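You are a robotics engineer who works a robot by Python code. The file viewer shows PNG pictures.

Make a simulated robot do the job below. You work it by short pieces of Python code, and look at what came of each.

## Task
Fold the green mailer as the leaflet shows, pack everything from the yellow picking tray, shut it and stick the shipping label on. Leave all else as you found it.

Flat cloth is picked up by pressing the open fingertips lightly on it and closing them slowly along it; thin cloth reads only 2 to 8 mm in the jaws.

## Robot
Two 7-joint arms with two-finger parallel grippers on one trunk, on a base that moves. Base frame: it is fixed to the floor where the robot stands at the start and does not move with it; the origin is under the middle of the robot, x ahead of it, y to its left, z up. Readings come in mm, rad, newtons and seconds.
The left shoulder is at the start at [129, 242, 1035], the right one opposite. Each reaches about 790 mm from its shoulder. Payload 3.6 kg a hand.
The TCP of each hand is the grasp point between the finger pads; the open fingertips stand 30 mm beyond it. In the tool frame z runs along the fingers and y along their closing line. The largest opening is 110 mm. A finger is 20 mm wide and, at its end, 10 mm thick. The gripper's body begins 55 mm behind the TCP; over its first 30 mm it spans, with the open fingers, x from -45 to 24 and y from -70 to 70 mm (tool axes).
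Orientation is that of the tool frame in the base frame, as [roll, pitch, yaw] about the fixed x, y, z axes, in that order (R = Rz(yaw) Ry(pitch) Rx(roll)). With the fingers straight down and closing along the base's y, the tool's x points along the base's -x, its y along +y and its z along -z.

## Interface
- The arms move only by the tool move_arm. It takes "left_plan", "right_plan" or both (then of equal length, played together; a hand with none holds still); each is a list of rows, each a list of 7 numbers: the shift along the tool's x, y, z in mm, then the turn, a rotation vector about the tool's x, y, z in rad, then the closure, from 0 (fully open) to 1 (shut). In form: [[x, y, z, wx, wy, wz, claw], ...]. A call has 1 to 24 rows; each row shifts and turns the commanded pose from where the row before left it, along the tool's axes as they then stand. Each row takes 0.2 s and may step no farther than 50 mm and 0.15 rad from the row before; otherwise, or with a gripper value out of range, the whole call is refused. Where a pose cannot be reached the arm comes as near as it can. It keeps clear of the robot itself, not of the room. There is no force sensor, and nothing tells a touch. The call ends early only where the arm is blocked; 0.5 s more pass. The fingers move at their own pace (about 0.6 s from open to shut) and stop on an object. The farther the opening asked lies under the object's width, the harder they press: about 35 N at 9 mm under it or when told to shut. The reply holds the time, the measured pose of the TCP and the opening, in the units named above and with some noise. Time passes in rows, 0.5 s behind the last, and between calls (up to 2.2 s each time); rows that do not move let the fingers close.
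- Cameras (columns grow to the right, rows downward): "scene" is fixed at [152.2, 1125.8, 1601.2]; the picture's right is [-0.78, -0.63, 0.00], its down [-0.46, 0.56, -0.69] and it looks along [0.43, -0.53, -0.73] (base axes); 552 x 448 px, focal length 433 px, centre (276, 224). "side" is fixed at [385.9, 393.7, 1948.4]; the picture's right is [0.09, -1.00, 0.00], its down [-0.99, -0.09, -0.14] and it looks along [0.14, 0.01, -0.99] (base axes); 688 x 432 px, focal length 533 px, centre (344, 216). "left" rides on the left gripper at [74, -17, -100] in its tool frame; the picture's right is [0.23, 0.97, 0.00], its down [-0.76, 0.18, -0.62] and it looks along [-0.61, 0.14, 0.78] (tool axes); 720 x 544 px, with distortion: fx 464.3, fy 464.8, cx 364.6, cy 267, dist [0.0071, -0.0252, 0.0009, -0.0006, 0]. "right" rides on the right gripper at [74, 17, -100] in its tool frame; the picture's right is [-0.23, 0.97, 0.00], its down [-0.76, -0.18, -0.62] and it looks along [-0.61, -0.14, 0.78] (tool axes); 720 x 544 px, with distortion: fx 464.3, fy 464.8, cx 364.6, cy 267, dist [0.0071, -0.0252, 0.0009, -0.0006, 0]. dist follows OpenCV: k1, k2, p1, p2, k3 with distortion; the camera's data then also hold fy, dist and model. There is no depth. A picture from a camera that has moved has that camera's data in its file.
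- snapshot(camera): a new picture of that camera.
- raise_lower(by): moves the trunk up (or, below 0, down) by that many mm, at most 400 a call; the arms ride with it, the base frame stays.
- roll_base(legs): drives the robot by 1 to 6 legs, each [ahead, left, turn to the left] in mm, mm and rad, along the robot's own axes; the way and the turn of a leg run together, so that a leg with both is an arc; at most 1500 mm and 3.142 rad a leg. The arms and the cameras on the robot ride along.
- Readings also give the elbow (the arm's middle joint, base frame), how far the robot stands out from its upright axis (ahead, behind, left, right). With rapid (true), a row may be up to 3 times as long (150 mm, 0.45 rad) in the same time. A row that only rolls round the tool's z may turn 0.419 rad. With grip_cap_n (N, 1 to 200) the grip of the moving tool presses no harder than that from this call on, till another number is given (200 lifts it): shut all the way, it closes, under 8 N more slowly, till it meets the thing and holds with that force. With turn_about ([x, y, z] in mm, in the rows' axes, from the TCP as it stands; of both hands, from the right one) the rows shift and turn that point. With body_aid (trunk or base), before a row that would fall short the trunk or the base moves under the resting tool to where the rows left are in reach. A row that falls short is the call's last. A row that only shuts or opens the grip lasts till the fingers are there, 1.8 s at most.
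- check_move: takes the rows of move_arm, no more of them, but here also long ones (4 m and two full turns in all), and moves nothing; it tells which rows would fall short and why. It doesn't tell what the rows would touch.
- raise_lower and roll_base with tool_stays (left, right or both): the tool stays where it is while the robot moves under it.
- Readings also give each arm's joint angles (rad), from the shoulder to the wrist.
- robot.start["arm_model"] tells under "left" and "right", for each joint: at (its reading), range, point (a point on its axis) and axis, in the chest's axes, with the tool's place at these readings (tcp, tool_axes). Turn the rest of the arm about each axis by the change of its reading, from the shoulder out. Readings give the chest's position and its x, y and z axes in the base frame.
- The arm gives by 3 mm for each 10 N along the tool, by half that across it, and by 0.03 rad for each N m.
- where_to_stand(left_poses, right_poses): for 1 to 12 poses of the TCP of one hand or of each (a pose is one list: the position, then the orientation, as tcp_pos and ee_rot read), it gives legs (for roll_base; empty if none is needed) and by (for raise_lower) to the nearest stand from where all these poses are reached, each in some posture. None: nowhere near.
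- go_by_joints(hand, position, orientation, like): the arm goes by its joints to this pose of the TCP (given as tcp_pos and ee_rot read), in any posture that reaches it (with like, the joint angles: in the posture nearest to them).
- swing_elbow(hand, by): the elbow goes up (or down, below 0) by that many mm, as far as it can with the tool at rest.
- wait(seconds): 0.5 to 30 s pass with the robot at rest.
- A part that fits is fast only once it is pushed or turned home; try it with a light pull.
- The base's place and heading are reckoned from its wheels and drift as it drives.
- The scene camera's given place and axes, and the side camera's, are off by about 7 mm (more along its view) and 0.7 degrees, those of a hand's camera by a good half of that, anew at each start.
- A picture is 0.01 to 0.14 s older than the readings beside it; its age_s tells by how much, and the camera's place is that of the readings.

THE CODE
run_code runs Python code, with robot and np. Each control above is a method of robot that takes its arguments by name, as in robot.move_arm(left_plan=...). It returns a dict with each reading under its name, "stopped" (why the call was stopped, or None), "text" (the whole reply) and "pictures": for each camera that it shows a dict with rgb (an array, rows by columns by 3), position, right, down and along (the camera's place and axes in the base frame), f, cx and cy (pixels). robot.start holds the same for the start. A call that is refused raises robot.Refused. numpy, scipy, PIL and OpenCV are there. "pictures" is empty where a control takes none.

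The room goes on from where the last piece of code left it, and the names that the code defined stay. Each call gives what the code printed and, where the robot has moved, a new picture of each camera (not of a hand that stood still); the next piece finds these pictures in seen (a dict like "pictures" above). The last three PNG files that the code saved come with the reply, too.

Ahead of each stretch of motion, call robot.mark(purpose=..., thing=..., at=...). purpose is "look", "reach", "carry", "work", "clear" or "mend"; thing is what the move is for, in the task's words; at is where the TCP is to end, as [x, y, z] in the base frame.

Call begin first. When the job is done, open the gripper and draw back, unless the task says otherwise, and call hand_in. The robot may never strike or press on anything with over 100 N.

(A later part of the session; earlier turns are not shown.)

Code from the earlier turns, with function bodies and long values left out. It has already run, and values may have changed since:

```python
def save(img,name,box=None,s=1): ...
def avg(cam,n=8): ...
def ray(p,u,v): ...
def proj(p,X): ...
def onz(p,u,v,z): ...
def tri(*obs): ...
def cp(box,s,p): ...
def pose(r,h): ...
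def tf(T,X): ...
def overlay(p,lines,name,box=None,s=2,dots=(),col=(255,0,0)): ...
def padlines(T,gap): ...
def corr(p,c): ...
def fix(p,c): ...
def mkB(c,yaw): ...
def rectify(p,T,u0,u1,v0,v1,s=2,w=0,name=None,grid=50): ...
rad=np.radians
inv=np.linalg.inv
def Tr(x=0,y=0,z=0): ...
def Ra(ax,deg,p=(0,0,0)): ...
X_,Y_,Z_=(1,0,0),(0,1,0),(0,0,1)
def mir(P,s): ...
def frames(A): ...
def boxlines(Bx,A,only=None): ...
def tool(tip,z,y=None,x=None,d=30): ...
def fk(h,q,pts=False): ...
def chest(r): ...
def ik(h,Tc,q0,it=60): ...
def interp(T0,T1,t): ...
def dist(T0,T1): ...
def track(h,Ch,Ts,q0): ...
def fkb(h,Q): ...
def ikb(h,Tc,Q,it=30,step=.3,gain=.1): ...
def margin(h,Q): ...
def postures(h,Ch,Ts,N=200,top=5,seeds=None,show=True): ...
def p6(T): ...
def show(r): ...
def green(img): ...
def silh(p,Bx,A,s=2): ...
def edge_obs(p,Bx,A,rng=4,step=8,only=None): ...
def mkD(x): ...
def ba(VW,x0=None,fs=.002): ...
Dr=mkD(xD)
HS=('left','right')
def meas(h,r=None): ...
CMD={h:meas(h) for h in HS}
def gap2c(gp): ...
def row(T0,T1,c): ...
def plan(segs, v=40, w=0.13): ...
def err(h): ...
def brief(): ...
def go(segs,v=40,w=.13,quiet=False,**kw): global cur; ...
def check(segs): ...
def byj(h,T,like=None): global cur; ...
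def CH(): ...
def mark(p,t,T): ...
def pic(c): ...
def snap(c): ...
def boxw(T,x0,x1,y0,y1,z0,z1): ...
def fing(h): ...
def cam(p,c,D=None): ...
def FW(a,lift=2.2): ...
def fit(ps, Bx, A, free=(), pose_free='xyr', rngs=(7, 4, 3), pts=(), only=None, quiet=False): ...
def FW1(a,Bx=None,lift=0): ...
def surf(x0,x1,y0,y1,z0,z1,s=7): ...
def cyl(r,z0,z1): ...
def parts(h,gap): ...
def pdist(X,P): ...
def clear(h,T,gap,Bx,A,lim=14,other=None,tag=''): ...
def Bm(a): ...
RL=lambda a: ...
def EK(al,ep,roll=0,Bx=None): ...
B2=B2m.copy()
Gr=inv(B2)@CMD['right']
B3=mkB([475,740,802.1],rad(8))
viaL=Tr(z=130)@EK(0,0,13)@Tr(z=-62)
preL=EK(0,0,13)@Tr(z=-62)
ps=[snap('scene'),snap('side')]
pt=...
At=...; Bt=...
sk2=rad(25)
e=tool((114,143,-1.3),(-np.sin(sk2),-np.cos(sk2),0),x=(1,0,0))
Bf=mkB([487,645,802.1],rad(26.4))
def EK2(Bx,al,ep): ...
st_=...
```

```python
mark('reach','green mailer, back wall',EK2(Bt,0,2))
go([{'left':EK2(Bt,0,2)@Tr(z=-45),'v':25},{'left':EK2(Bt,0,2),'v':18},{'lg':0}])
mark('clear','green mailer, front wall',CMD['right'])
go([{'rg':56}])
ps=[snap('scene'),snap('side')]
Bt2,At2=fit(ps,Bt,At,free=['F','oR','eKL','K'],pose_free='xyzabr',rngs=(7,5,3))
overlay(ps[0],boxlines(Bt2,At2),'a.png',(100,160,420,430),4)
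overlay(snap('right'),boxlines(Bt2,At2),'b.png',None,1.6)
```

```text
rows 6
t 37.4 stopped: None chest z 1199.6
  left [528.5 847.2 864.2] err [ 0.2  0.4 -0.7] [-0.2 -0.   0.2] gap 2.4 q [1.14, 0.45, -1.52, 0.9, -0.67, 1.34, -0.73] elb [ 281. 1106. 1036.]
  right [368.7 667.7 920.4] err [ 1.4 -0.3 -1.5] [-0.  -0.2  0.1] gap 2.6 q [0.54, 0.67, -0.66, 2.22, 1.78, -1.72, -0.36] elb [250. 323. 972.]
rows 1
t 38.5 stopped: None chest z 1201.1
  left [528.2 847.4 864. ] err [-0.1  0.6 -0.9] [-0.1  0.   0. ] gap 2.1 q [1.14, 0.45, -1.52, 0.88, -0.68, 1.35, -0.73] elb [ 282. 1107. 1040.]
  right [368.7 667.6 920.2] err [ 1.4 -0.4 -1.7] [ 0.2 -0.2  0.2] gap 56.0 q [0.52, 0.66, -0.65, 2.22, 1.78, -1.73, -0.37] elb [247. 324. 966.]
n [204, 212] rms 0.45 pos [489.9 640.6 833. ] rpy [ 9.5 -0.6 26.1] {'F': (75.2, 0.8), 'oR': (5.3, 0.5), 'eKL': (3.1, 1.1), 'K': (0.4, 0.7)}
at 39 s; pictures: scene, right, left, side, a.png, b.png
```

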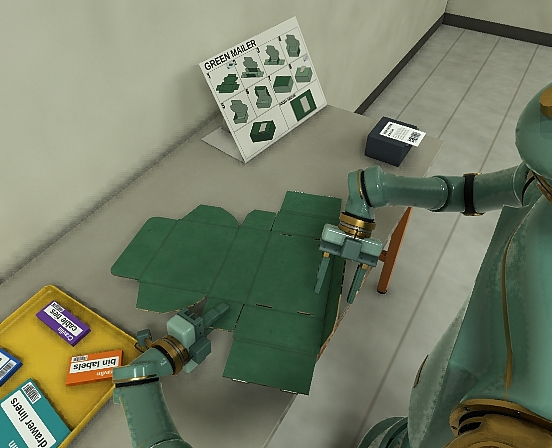

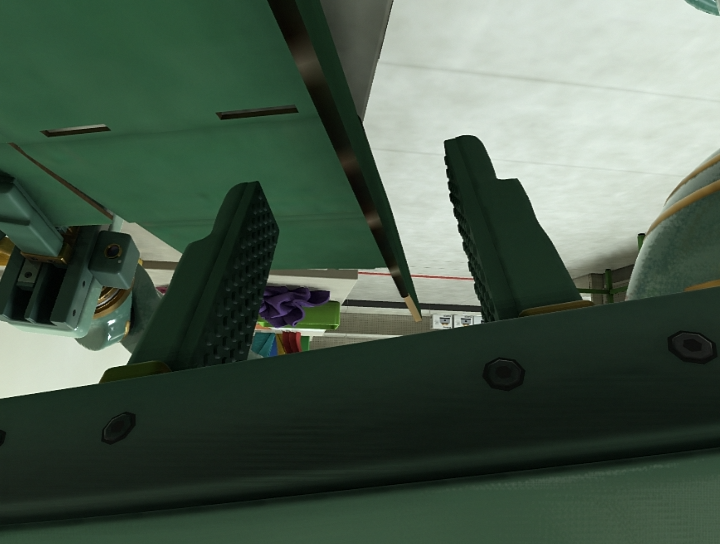

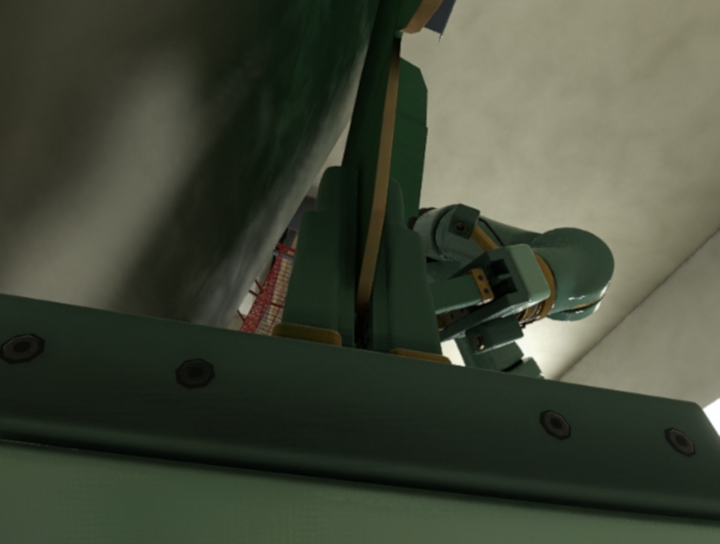

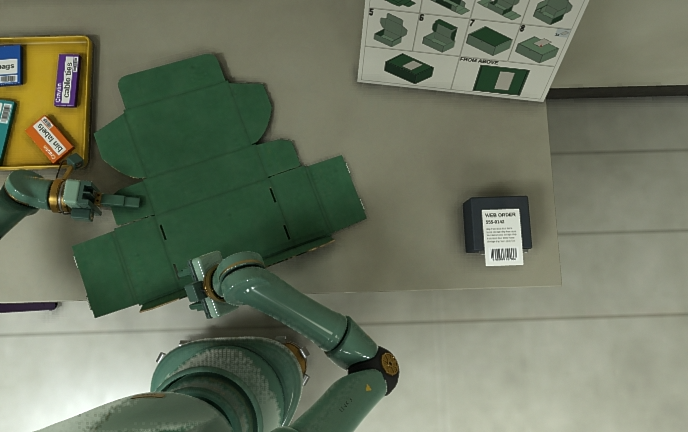

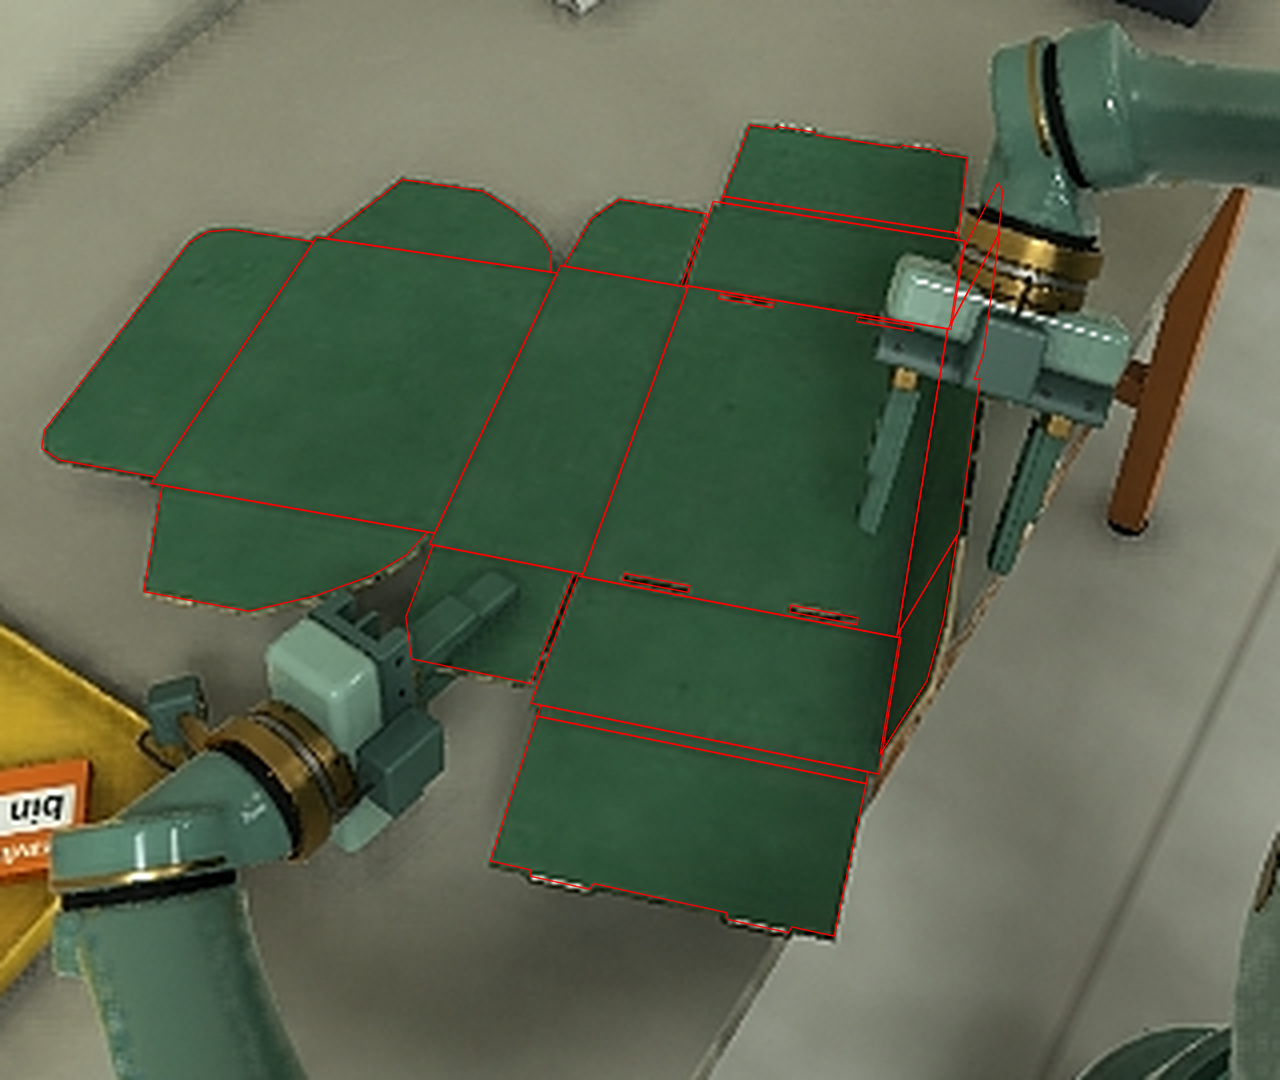

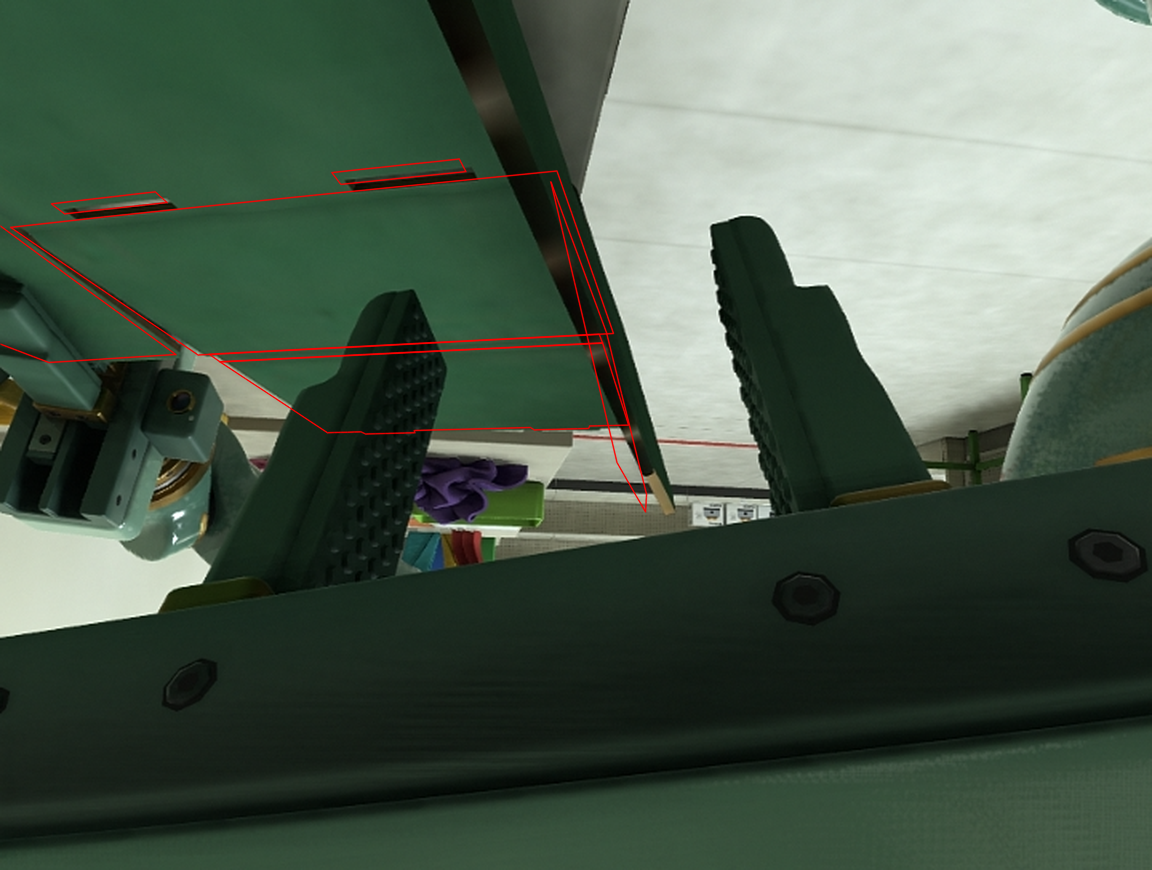

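```python
a=cam(avg('side',4),'side'); b=cam(avg('scene',4),'scene')
overlay(a,boxlines(Bt2,At2)+fing('left'),'a.png',(70,160,180,250),10)
overlay(b,boxlines(Bt2,At2)+fing('left')+fing('right'),'b.png',(170,230,390,350),6)
overlay(snap('left'),boxlines(Bt2,At2,['eKL']),'c.png',(270,0,470,370),3.2)
print(inv(meas('left'))@Bt2@frames(At2)['eKL']@e)
```

```text
[[ 1.  -0.  -0.   1.5]
 [ 0.   1.  -0.   0.2]
 [ 0.   0.   1.   0.8]
 [ 0.   0.   0.   1. ]]
at 39 s; pictures: a.png, b.png, c.png
```

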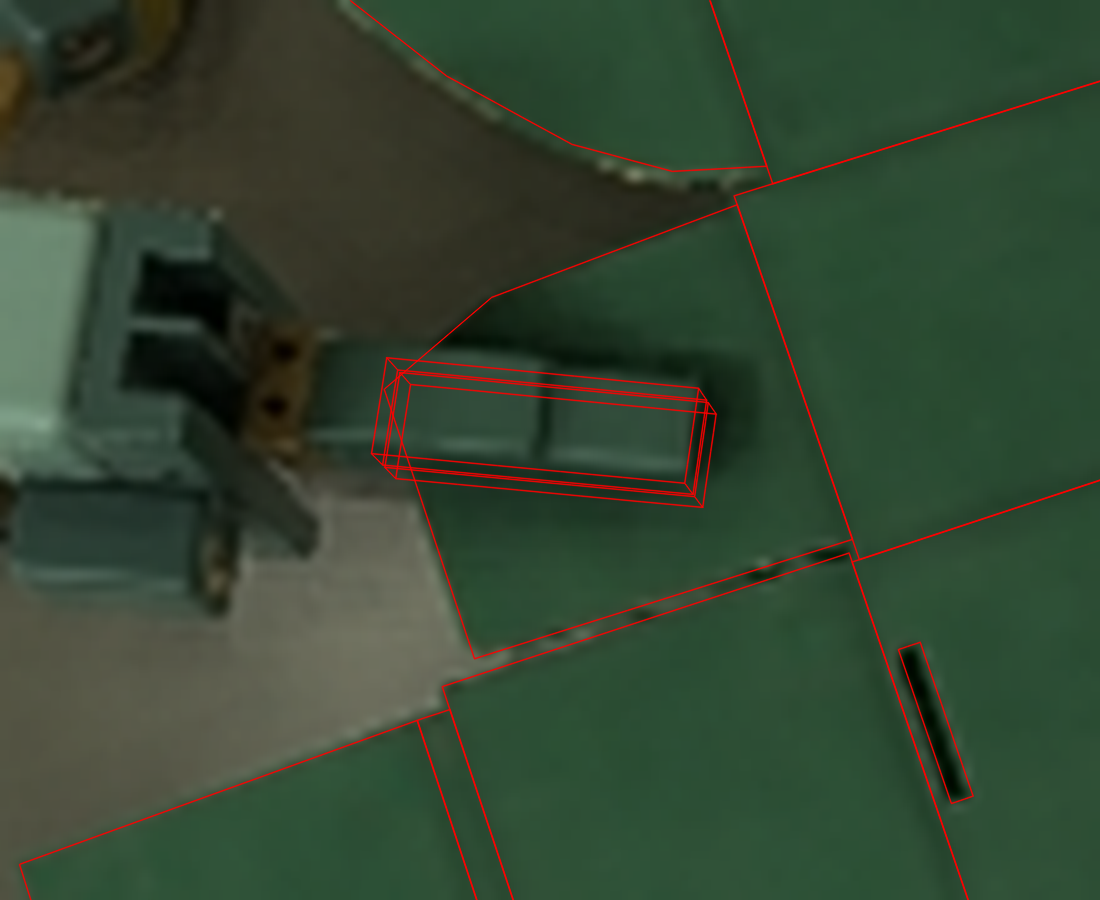

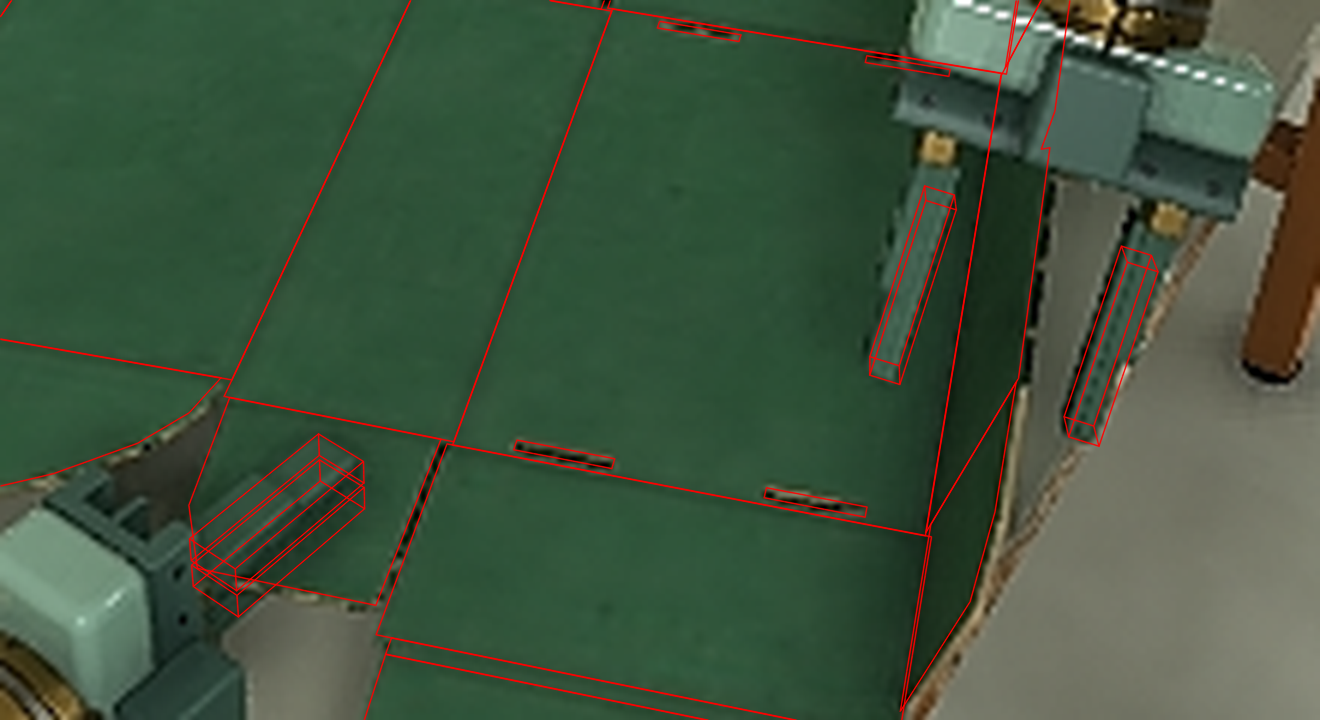

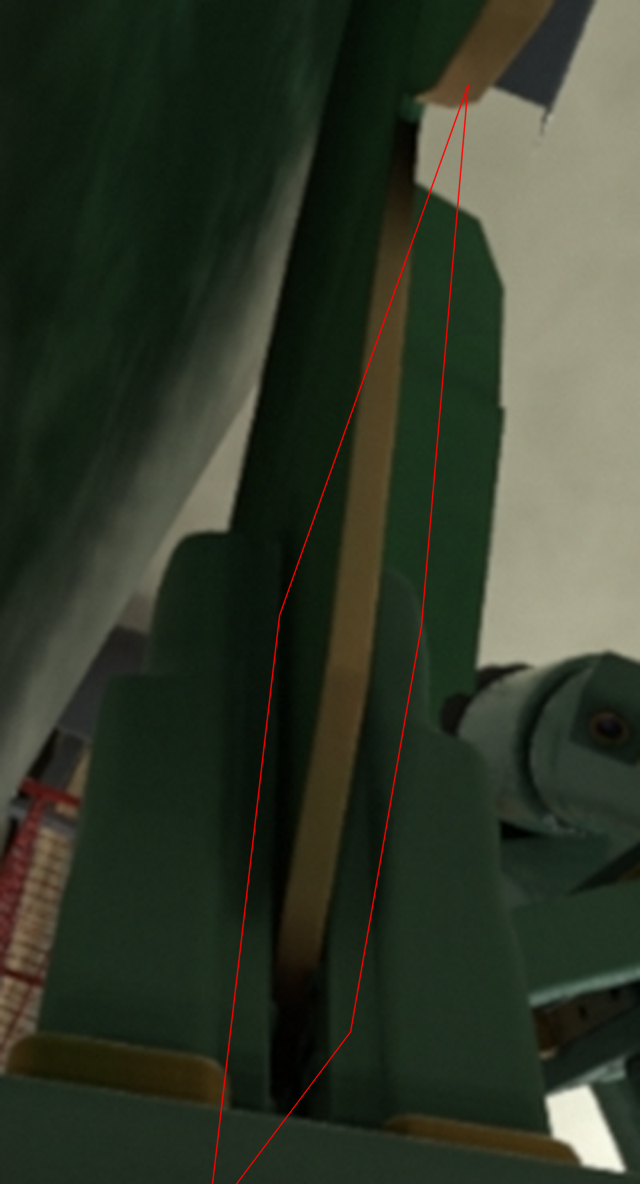

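```python
def shiftDr(dx,dy):
    global Dr
    Dr=Tr(dx,dy)@Dr
    for h in HS: CMD[h]=Tr(dx,dy)@CMD[h]
shiftDr(2.5,.5)
e=e@Tr(x=1.3)
Bf=mkB([489,650,803.1],rad(26)); B3=mkB([478,735,803.1],rad(9))
key=[(0,Bt2,3),(20,interp(Bt2,Bf,.3),10),(40,interp(Bt2,Bf,.8),19),(60,Bf,15),(90,Bf,0),(120,interp(Bf,B3,.5),-17),(150,B3,-27),(165,B3,-31)]
def KP(al):
    for k0,k1 in zip(key,key[1:]):
        if al<=k1[0]:
            t=(al-k0[0])/(k1[0]-k0[0]); return interp(k0[1],k1[1],t),al,k0[2]+t*(k1[2]-k0[2])
for al in(150,158,165):
    Bx,al,ep=KP(al); clear('left',EK2(Bx,al,ep),3,Bx,{'K':al,'eKL':ep,'F':72,'lid':min(0,(153-al)*1.6)},16,tag=(al,ep))
# right hand: out along its fingers, then over to the right front, clear of the lid's sweep
R1=CMD['right']@Tr(z=-60)
R2=B3@tool((-110,-290,150),(0.1,.35,-1),x=(0,-1,0))
clear('right',R2,56,B3,{'K':165,'F':72,'lid':-20},60)
check([{'right':R1},{'right':R2}])
check([{'left':EK2(*KP(a))} for a in(20,40,60,90,120,150,165)]);
```

```text
(150, -27.0) f+/eKL 0, f+/oL 15, f-/eKL 3
(158, -29.133333333333333) f+/eKL 0, f+/oL 12, f-/eKL 3
(165, -31.0) f+/table 14, f+/eKL 0, f+/oL 10, f-/eKL 3, body/iL 16, cam/dL 12
 
every row is in reach
every row is in reach
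at 39 s; pictures: scene, side
```

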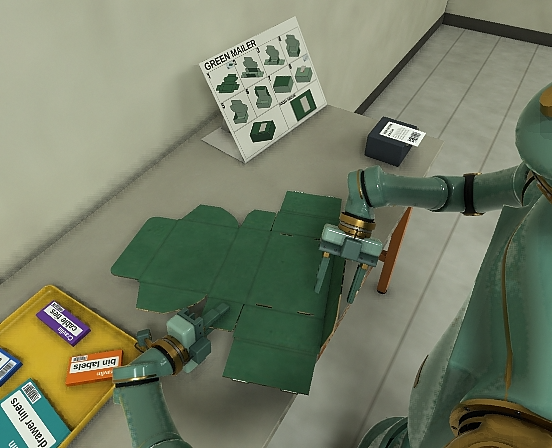

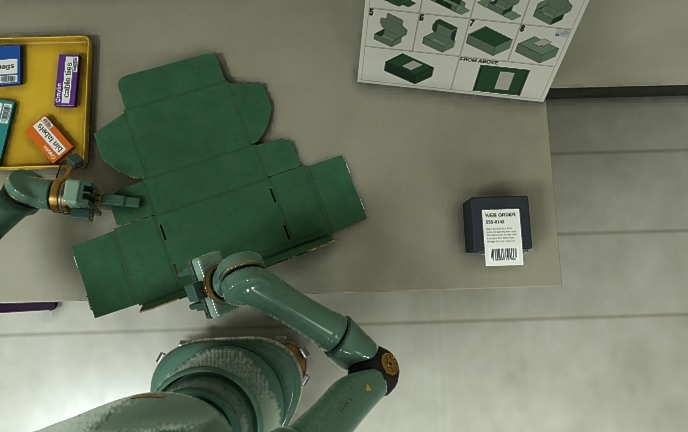

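```python
def PF(Bx,a,r=65,v=80,gap=56,dz=0):
    a=rad(a); u=-80.5-r*np.cos(a)-2.7*np.sin(a); w=r*np.sin(a)-2.7*np.cos(a)
    return Bx@tool((u+gap/2,v,w+dz),(0,0,-1),x=(0,-1,0))
Rs=inv(Bt2)@CMD['right']; Re=inv(Bf)@PF(Bf,64)
segs=[]
for al in np.linspace(0,60,10)[1:]:
    Bx,_,ep=KP(al); segs.append({'left':EK2(Bx,al,ep),'right':Bx@interp(Rs,Re,al/60)})
for a in(64,120,165): clear('right',PF(Bf,a),56,Bf,{'F':max(a,75),'K':60,'eKL':15},18,other=(segs[-1]['left'],3),tag=a)
r=check(segs+[{'right':PF(Bf,a)} for a in(90,120,165)])
if 'every row' in r['text']:
    mark('work','green mailer, back wall',segs[-1]['left'])
    go(segs)
    ps=[snap('scene'),snap('side')]
    Bm_,Am=fit(ps,Bf,{'F':75,'K':60,'eKL':15},free=['F','K','lid'],pose_free='xyzabr',rngs=(10,6,3))
    overlay(ps[0],boxlines(Bm_,Am),'a.png',(100,120,420,430),3.6)
```

```text
64 f+/F 10, hands 118
120 f+/F 3, hands 87
165 f+/F 3, hands 59
every row is in reach
rows 9
t 40.8 stopped: None chest z 1200.3
  left [502.8 845.4 851.5] err [2.5 2.6 1.9] [-0.2 -0.7  0.9] gap 2.1 q [1.13, 0.74, -1.59, 1.61, -1.06, 0.31, -0.68] elb [ 233. 1179. 1060.]
  right [376.  685.6 894.8] err [-2.9  0.2  4.5] [-0.6  1.4 -0.2] gap 57.4 q [1.06, 0.44, -1.28, 2.06, 1.91, -2.3, 0.43] elb [ 361.  411. 1028.]
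n [186, 188] rms 0.57 pos [496.6 652.8 804.4] rpy [-0.1  0.7 27.3] {'F': (54.0, 0.7), 'K': (63.7, 0.6), 'lid': (-4.3, 0.6)}
at 41 s; pictures: scene, right, left, side, a.png
```

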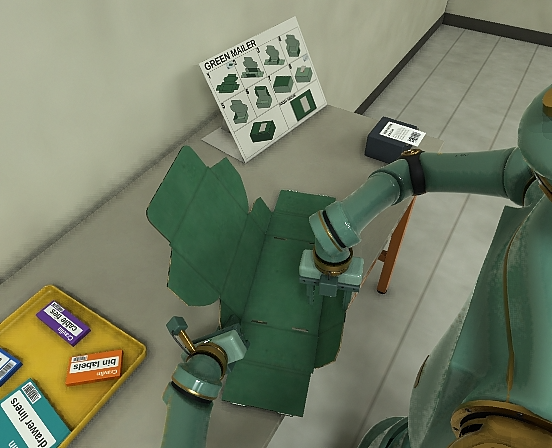

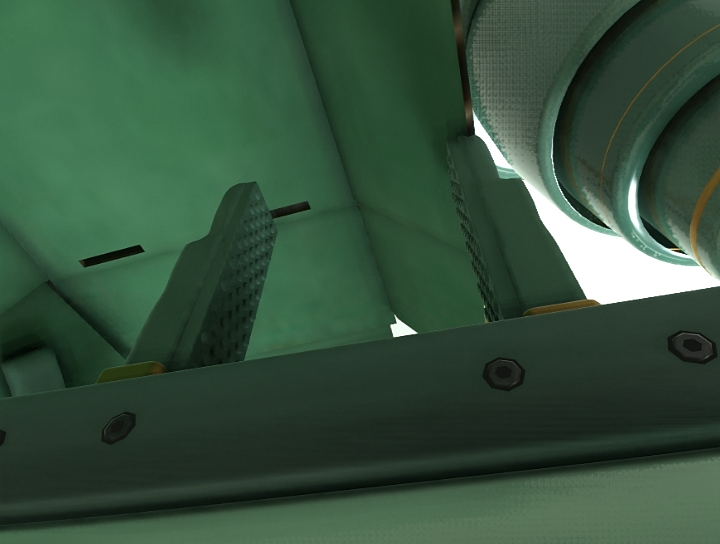

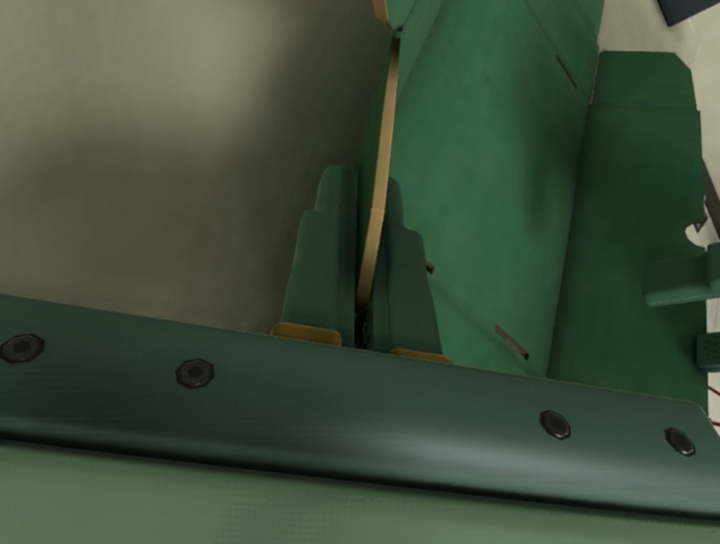

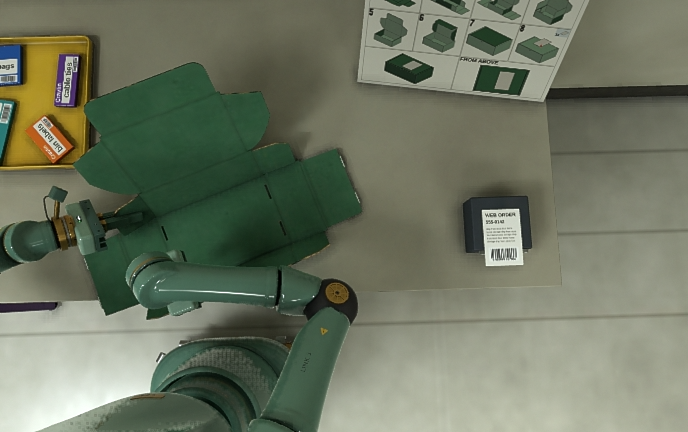

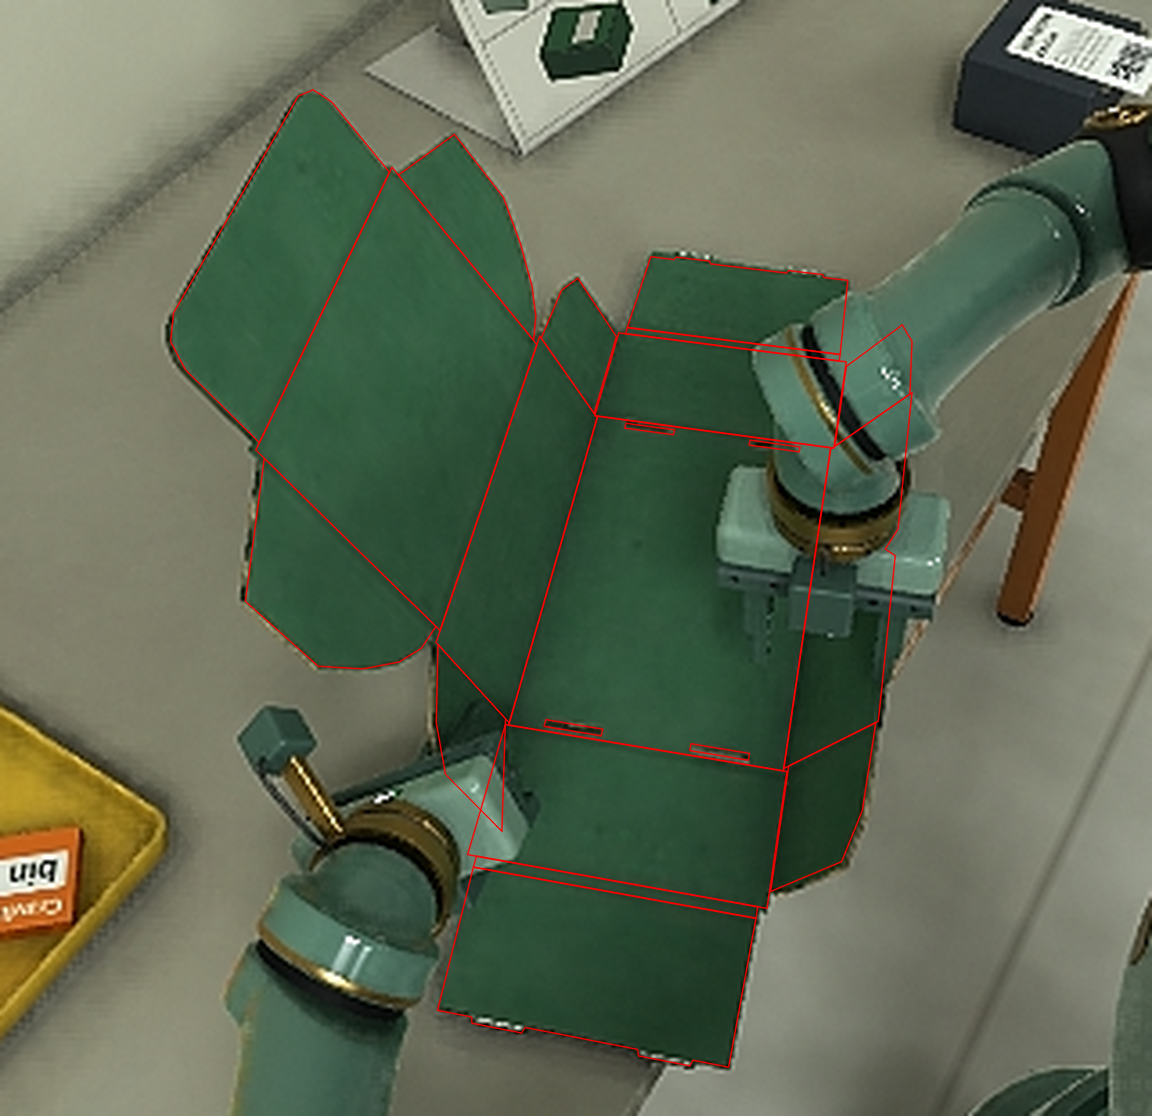

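```python
T=Tr(z=32)@CMD['right']
mark('mend','green mailer, front wall',T)
go([{'right':T,'v':16}])
ps=[snap('scene'),snap('side')]
Bm_,Am=fit(ps,Bm_,dict(Am,F=70),free=['F','K','lid'],pose_free='xyzabr',rngs=(10,6,3))
overlay(ps[0],boxlines(Bm_,Am),'a.png',(100,120,420,430),3.6)
overlay(snap('right'),boxlines(Bm_,Am),'b.png',None,1.6)
print(tf(inv(Bm_),meas('right')[:3,3]))
```

```text
rows 2
t 41.5 stopped: None chest z 1201.2
  left [500.7 842.5 850.4] err [ 0.5 -0.2  0.8] [-0.8  0.1  0.2] gap 2.1 q [1.12, 0.74, -1.58, 1.61, -1.05, 0.34, -0.7] elb [ 230. 1176. 1059.]
  right [378.7 684.7 922. ] err [-0.2 -0.7 -0.3] [-0.1  0.1 -0.1] gap 55.8 q [1.15, 0.45, -1.3, 2.11, 1.99, -2.3, 0.48] elb [ 373.  408. 1050.]
n [183, 183] rms 0.50 pos [492.8 648.7 803.9] rpy [-0.2  0.5 27.1] {'F': (58.5, 0.7), 'K': (62.0, 0.6), 'lid': (-3.7, 0.6)}
[-86.3  83.6 117.6]
at 42 s; pictures: scene, right, left, side, a.png, b.png
```

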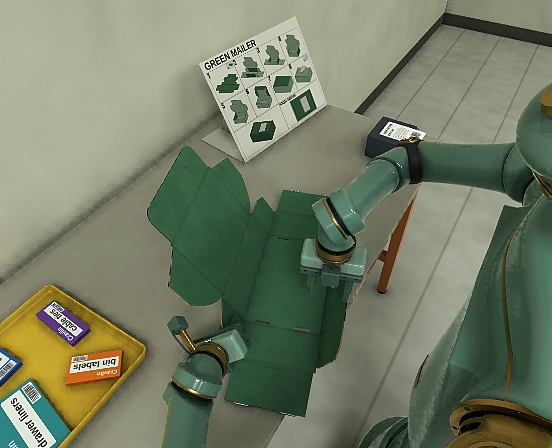

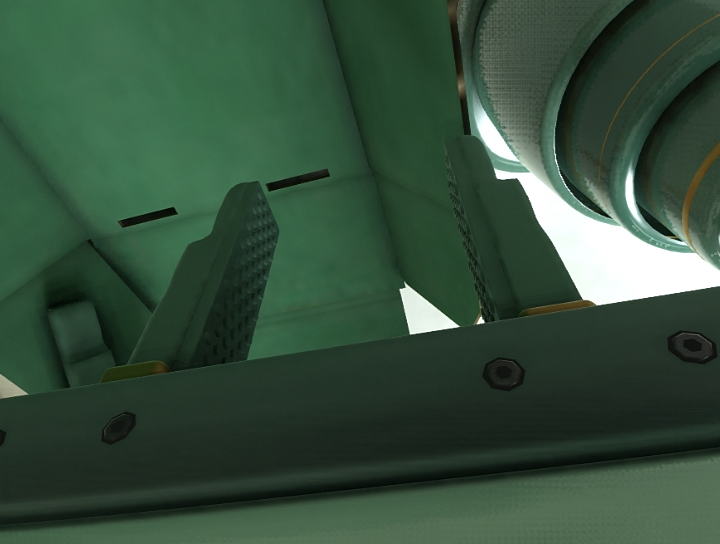

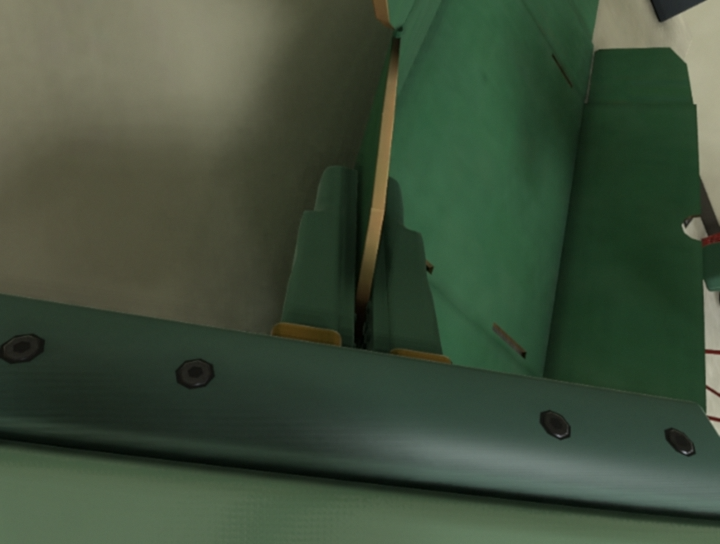

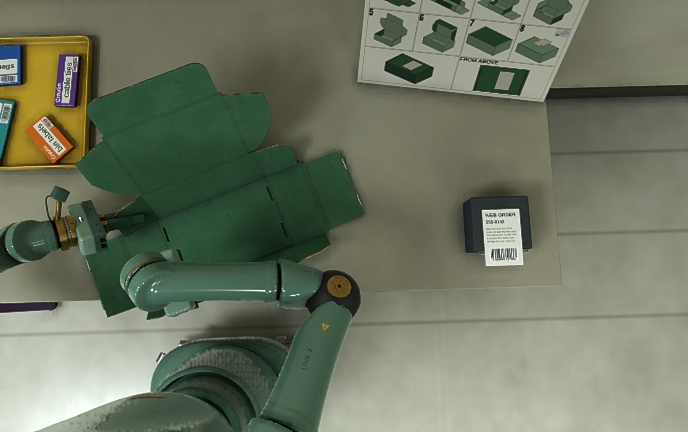

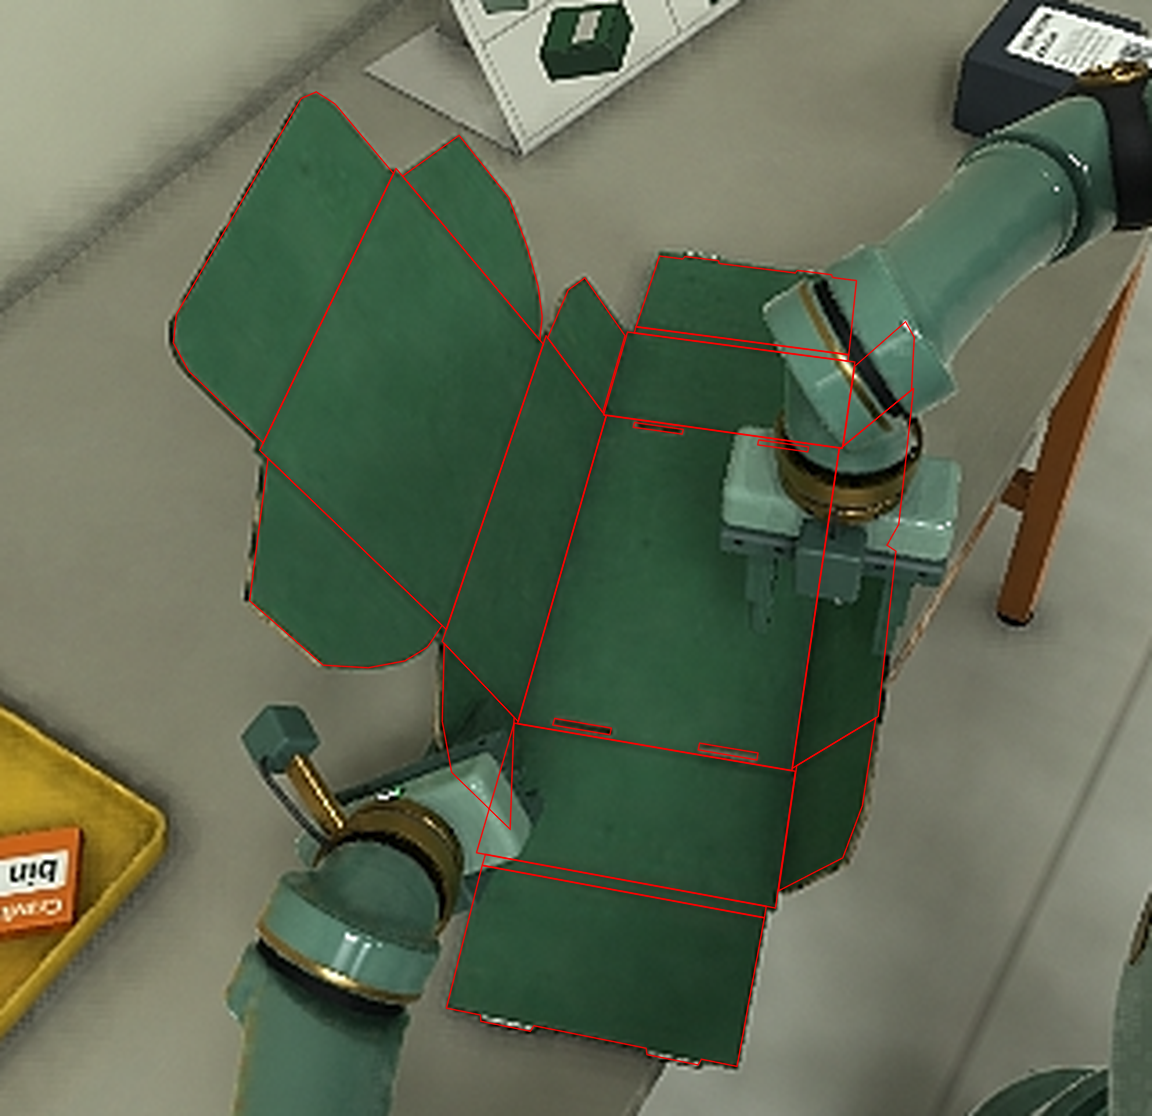

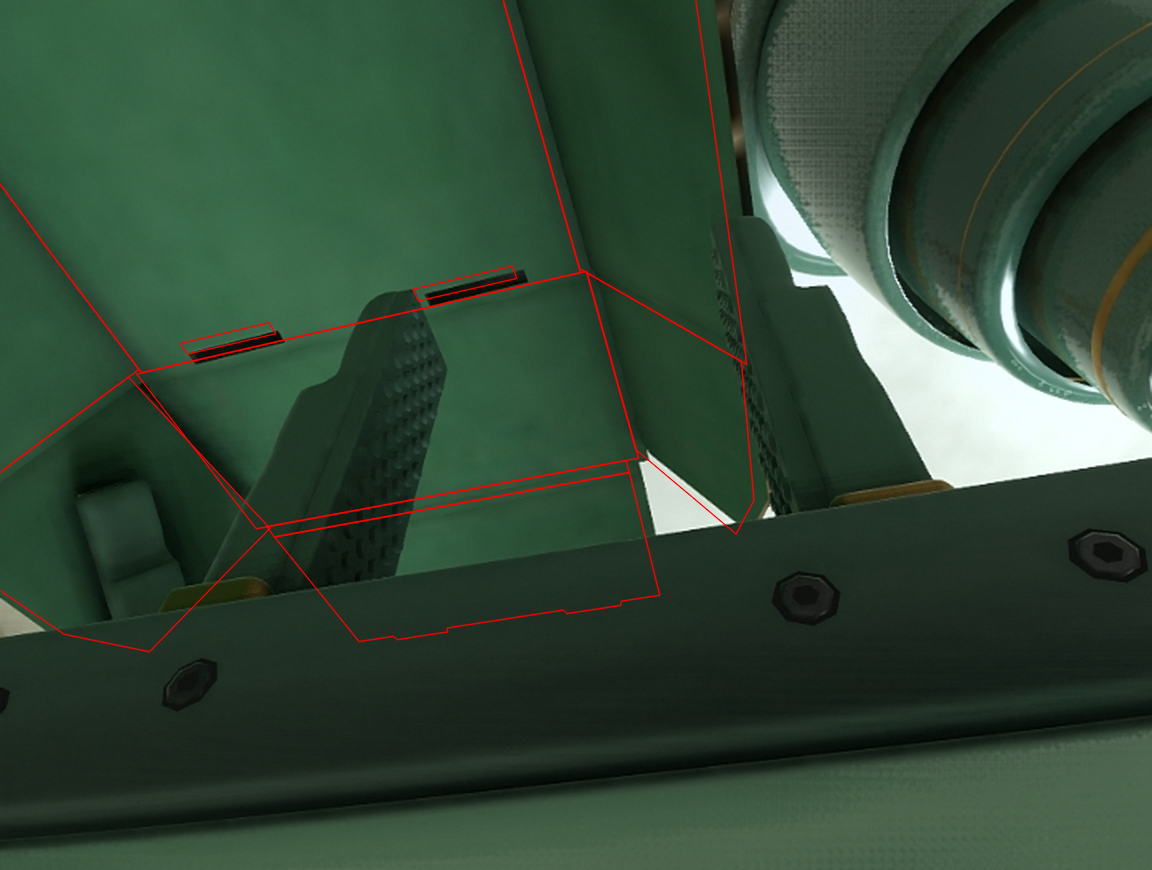

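```python
Bp=mkB(np.r_[Bm_[:2,3],802.8],np.arctan2(Bm_[1,0],Bm_[0,0]))@Tr(x=-1.5)
def PF2(a,gap,v=78,out=0):
    if a>=90: return PF(Bp,a,67,v,gap)
    a=rad(a); u=-80.5-81*np.cos(a)-2.7*np.sin(a)-out; w=81*np.sin(a)-2.7*np.cos(a)-14
    return Bp@tool((u+gap/2,v,w),(0,0,-1),x=(0,-1,0))
segs=[{'right':Tr(z=28)@PF2(58,56,out=8),'v':25},{'right':PF2(58,56,out=6),'v':15}]+[{'right':PF2(a,56)} for a in np.linspace(60,150,9)]
r=check(segs+[{'right':PF2(167,56)}])
if 'every row' in r['text']:
    mark('work','green mailer, front wall',PF2(167,56))
    go(segs)
    ps=[snap('scene'),snap('side')]
    b,a_=fit(ps,Bp,dict(Am,F=150),free=['K','lid'],pose_free='xyzabr',rngs=(10,6,3))
    overlay(snap('left'),boxlines(b,a_),'a.png',None,1.6)
```

```text
every row is in reach
rows 12
t 44.4 stopped: None chest z 1200.4
  left [500.3 844.  847.5] err [ 0.   1.3 -2.1] [ 0.1 -0.3  1. ] gap 2.1 q [1.13, 0.73, -1.6, 1.6, -1.06, 0.31, -0.68] elb [ 229. 1176. 1062.]
  right [457.9 720.2 874.3] err [-1.7  0.8  5.7] [-0.4  1.4 -0.1] gap 57.1 q [1.04, 0.28, -1.15, 1.67, 1.78, -2.27, 0.09] elb [ 361.  458. 1017.]
n [218, 203] rms 0.49 pos [493.9 650.8 802.4] rpy [-0.1  2.3 26.8] {'K': (64.6, 0.6), 'lid': (-3.8, 0.6)}
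at 46 s; pictures: scene, right, side, a.png
```

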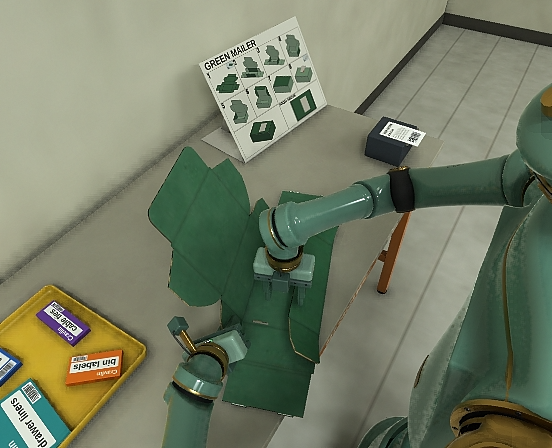

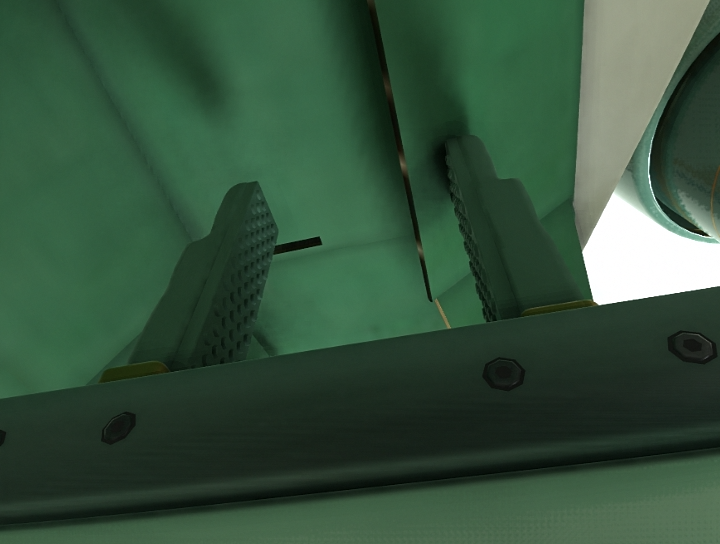

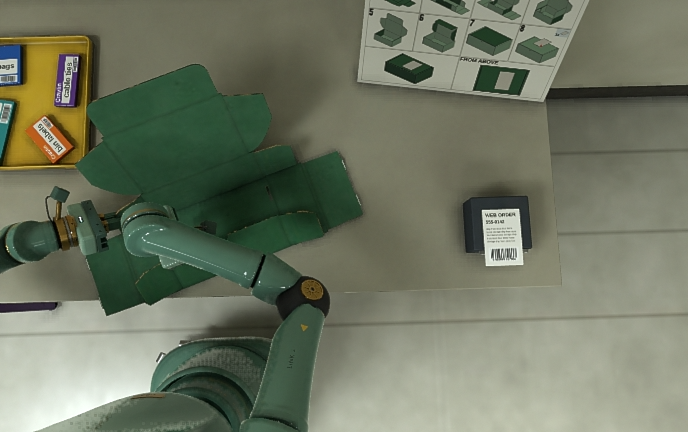

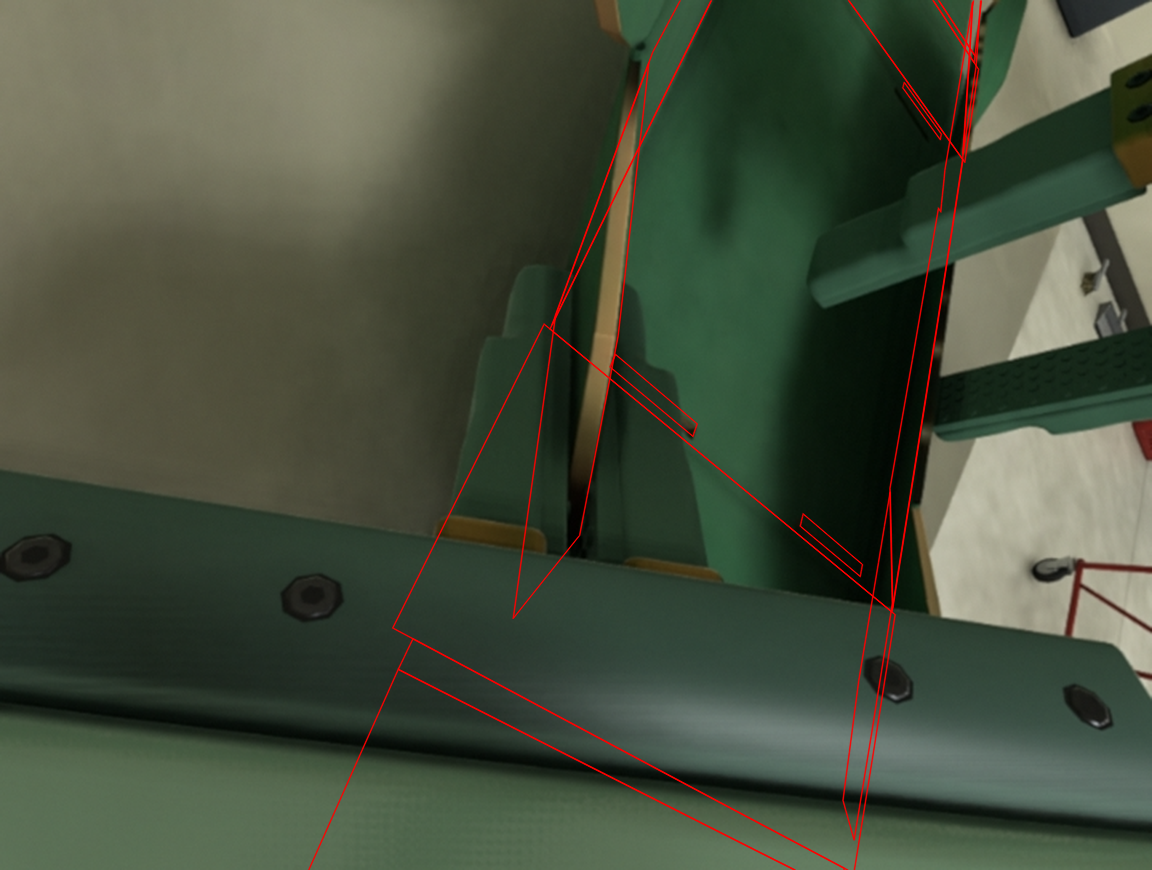

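```python
B3=mkB([478,735,803.1],rad(9))
R2=B3@tool((-110,-290,150),(0.1,.35,-1),x=(0,-1,0))
segs=[{'right':PF2(a,56)} for a in np.linspace(135,72,6)]+[{'right':Tr(z=45)@PF2(72,56,out=4),'v':25},{'right':Bp@tool((-90,-60,135),(0,.15,-1),x=(0,-1,0))},{'right':R2}]
r=check(segs)
if 'every row' in r['text']:
    mark('clear','green mailer, front wall',R2)
    go(segs)
    ps=[snap('scene'),snap('side')]
    Bm_,Am=fit(ps,Bp,dict(Am,F=76),free=['F','K','lid','eFL','eFR'],pose_free='xyzabr',rngs=(10,6,3))
    overlay(ps[0],boxlines(Bm_,Am),'a.png',(100,120,420,430),3.6)
```

```text
every row is in reach
rows 16
t 50.5 stopped: None chest z 1200.5
  left [500.7 842.5 849.3] err [ 0.5 -0.2 -0.3] [-0.5  0.1  0.2] gap 2.1 q [1.14, 0.74, -1.61, 1.61, -1.01, 0.32, -0.71] elb [ 232. 1180. 1063.]
  right [412.9 422.  981.2] err [-0.5  0.8 -0.1] [-0.3 -0.   0.2] gap 55.8 q [0.3, 1.54, -0.28, 2.22, 2.11, -1.45, -0.59] elb [ 178.  180. 1184.]
n [224, 220] rms 0.59 pos [491.3 649.  803. ] rpy [-0.1  0.3 26.6] {'F': (79.2, 0.6), 'K': (61.6, 0.6), 'lid': (-3.5, 0.6), 'eFL': (-1.0, 0.5), 'eFR': (20.4, 3.3)}
at 50 s; pictures: scene, right, side, a.png
```

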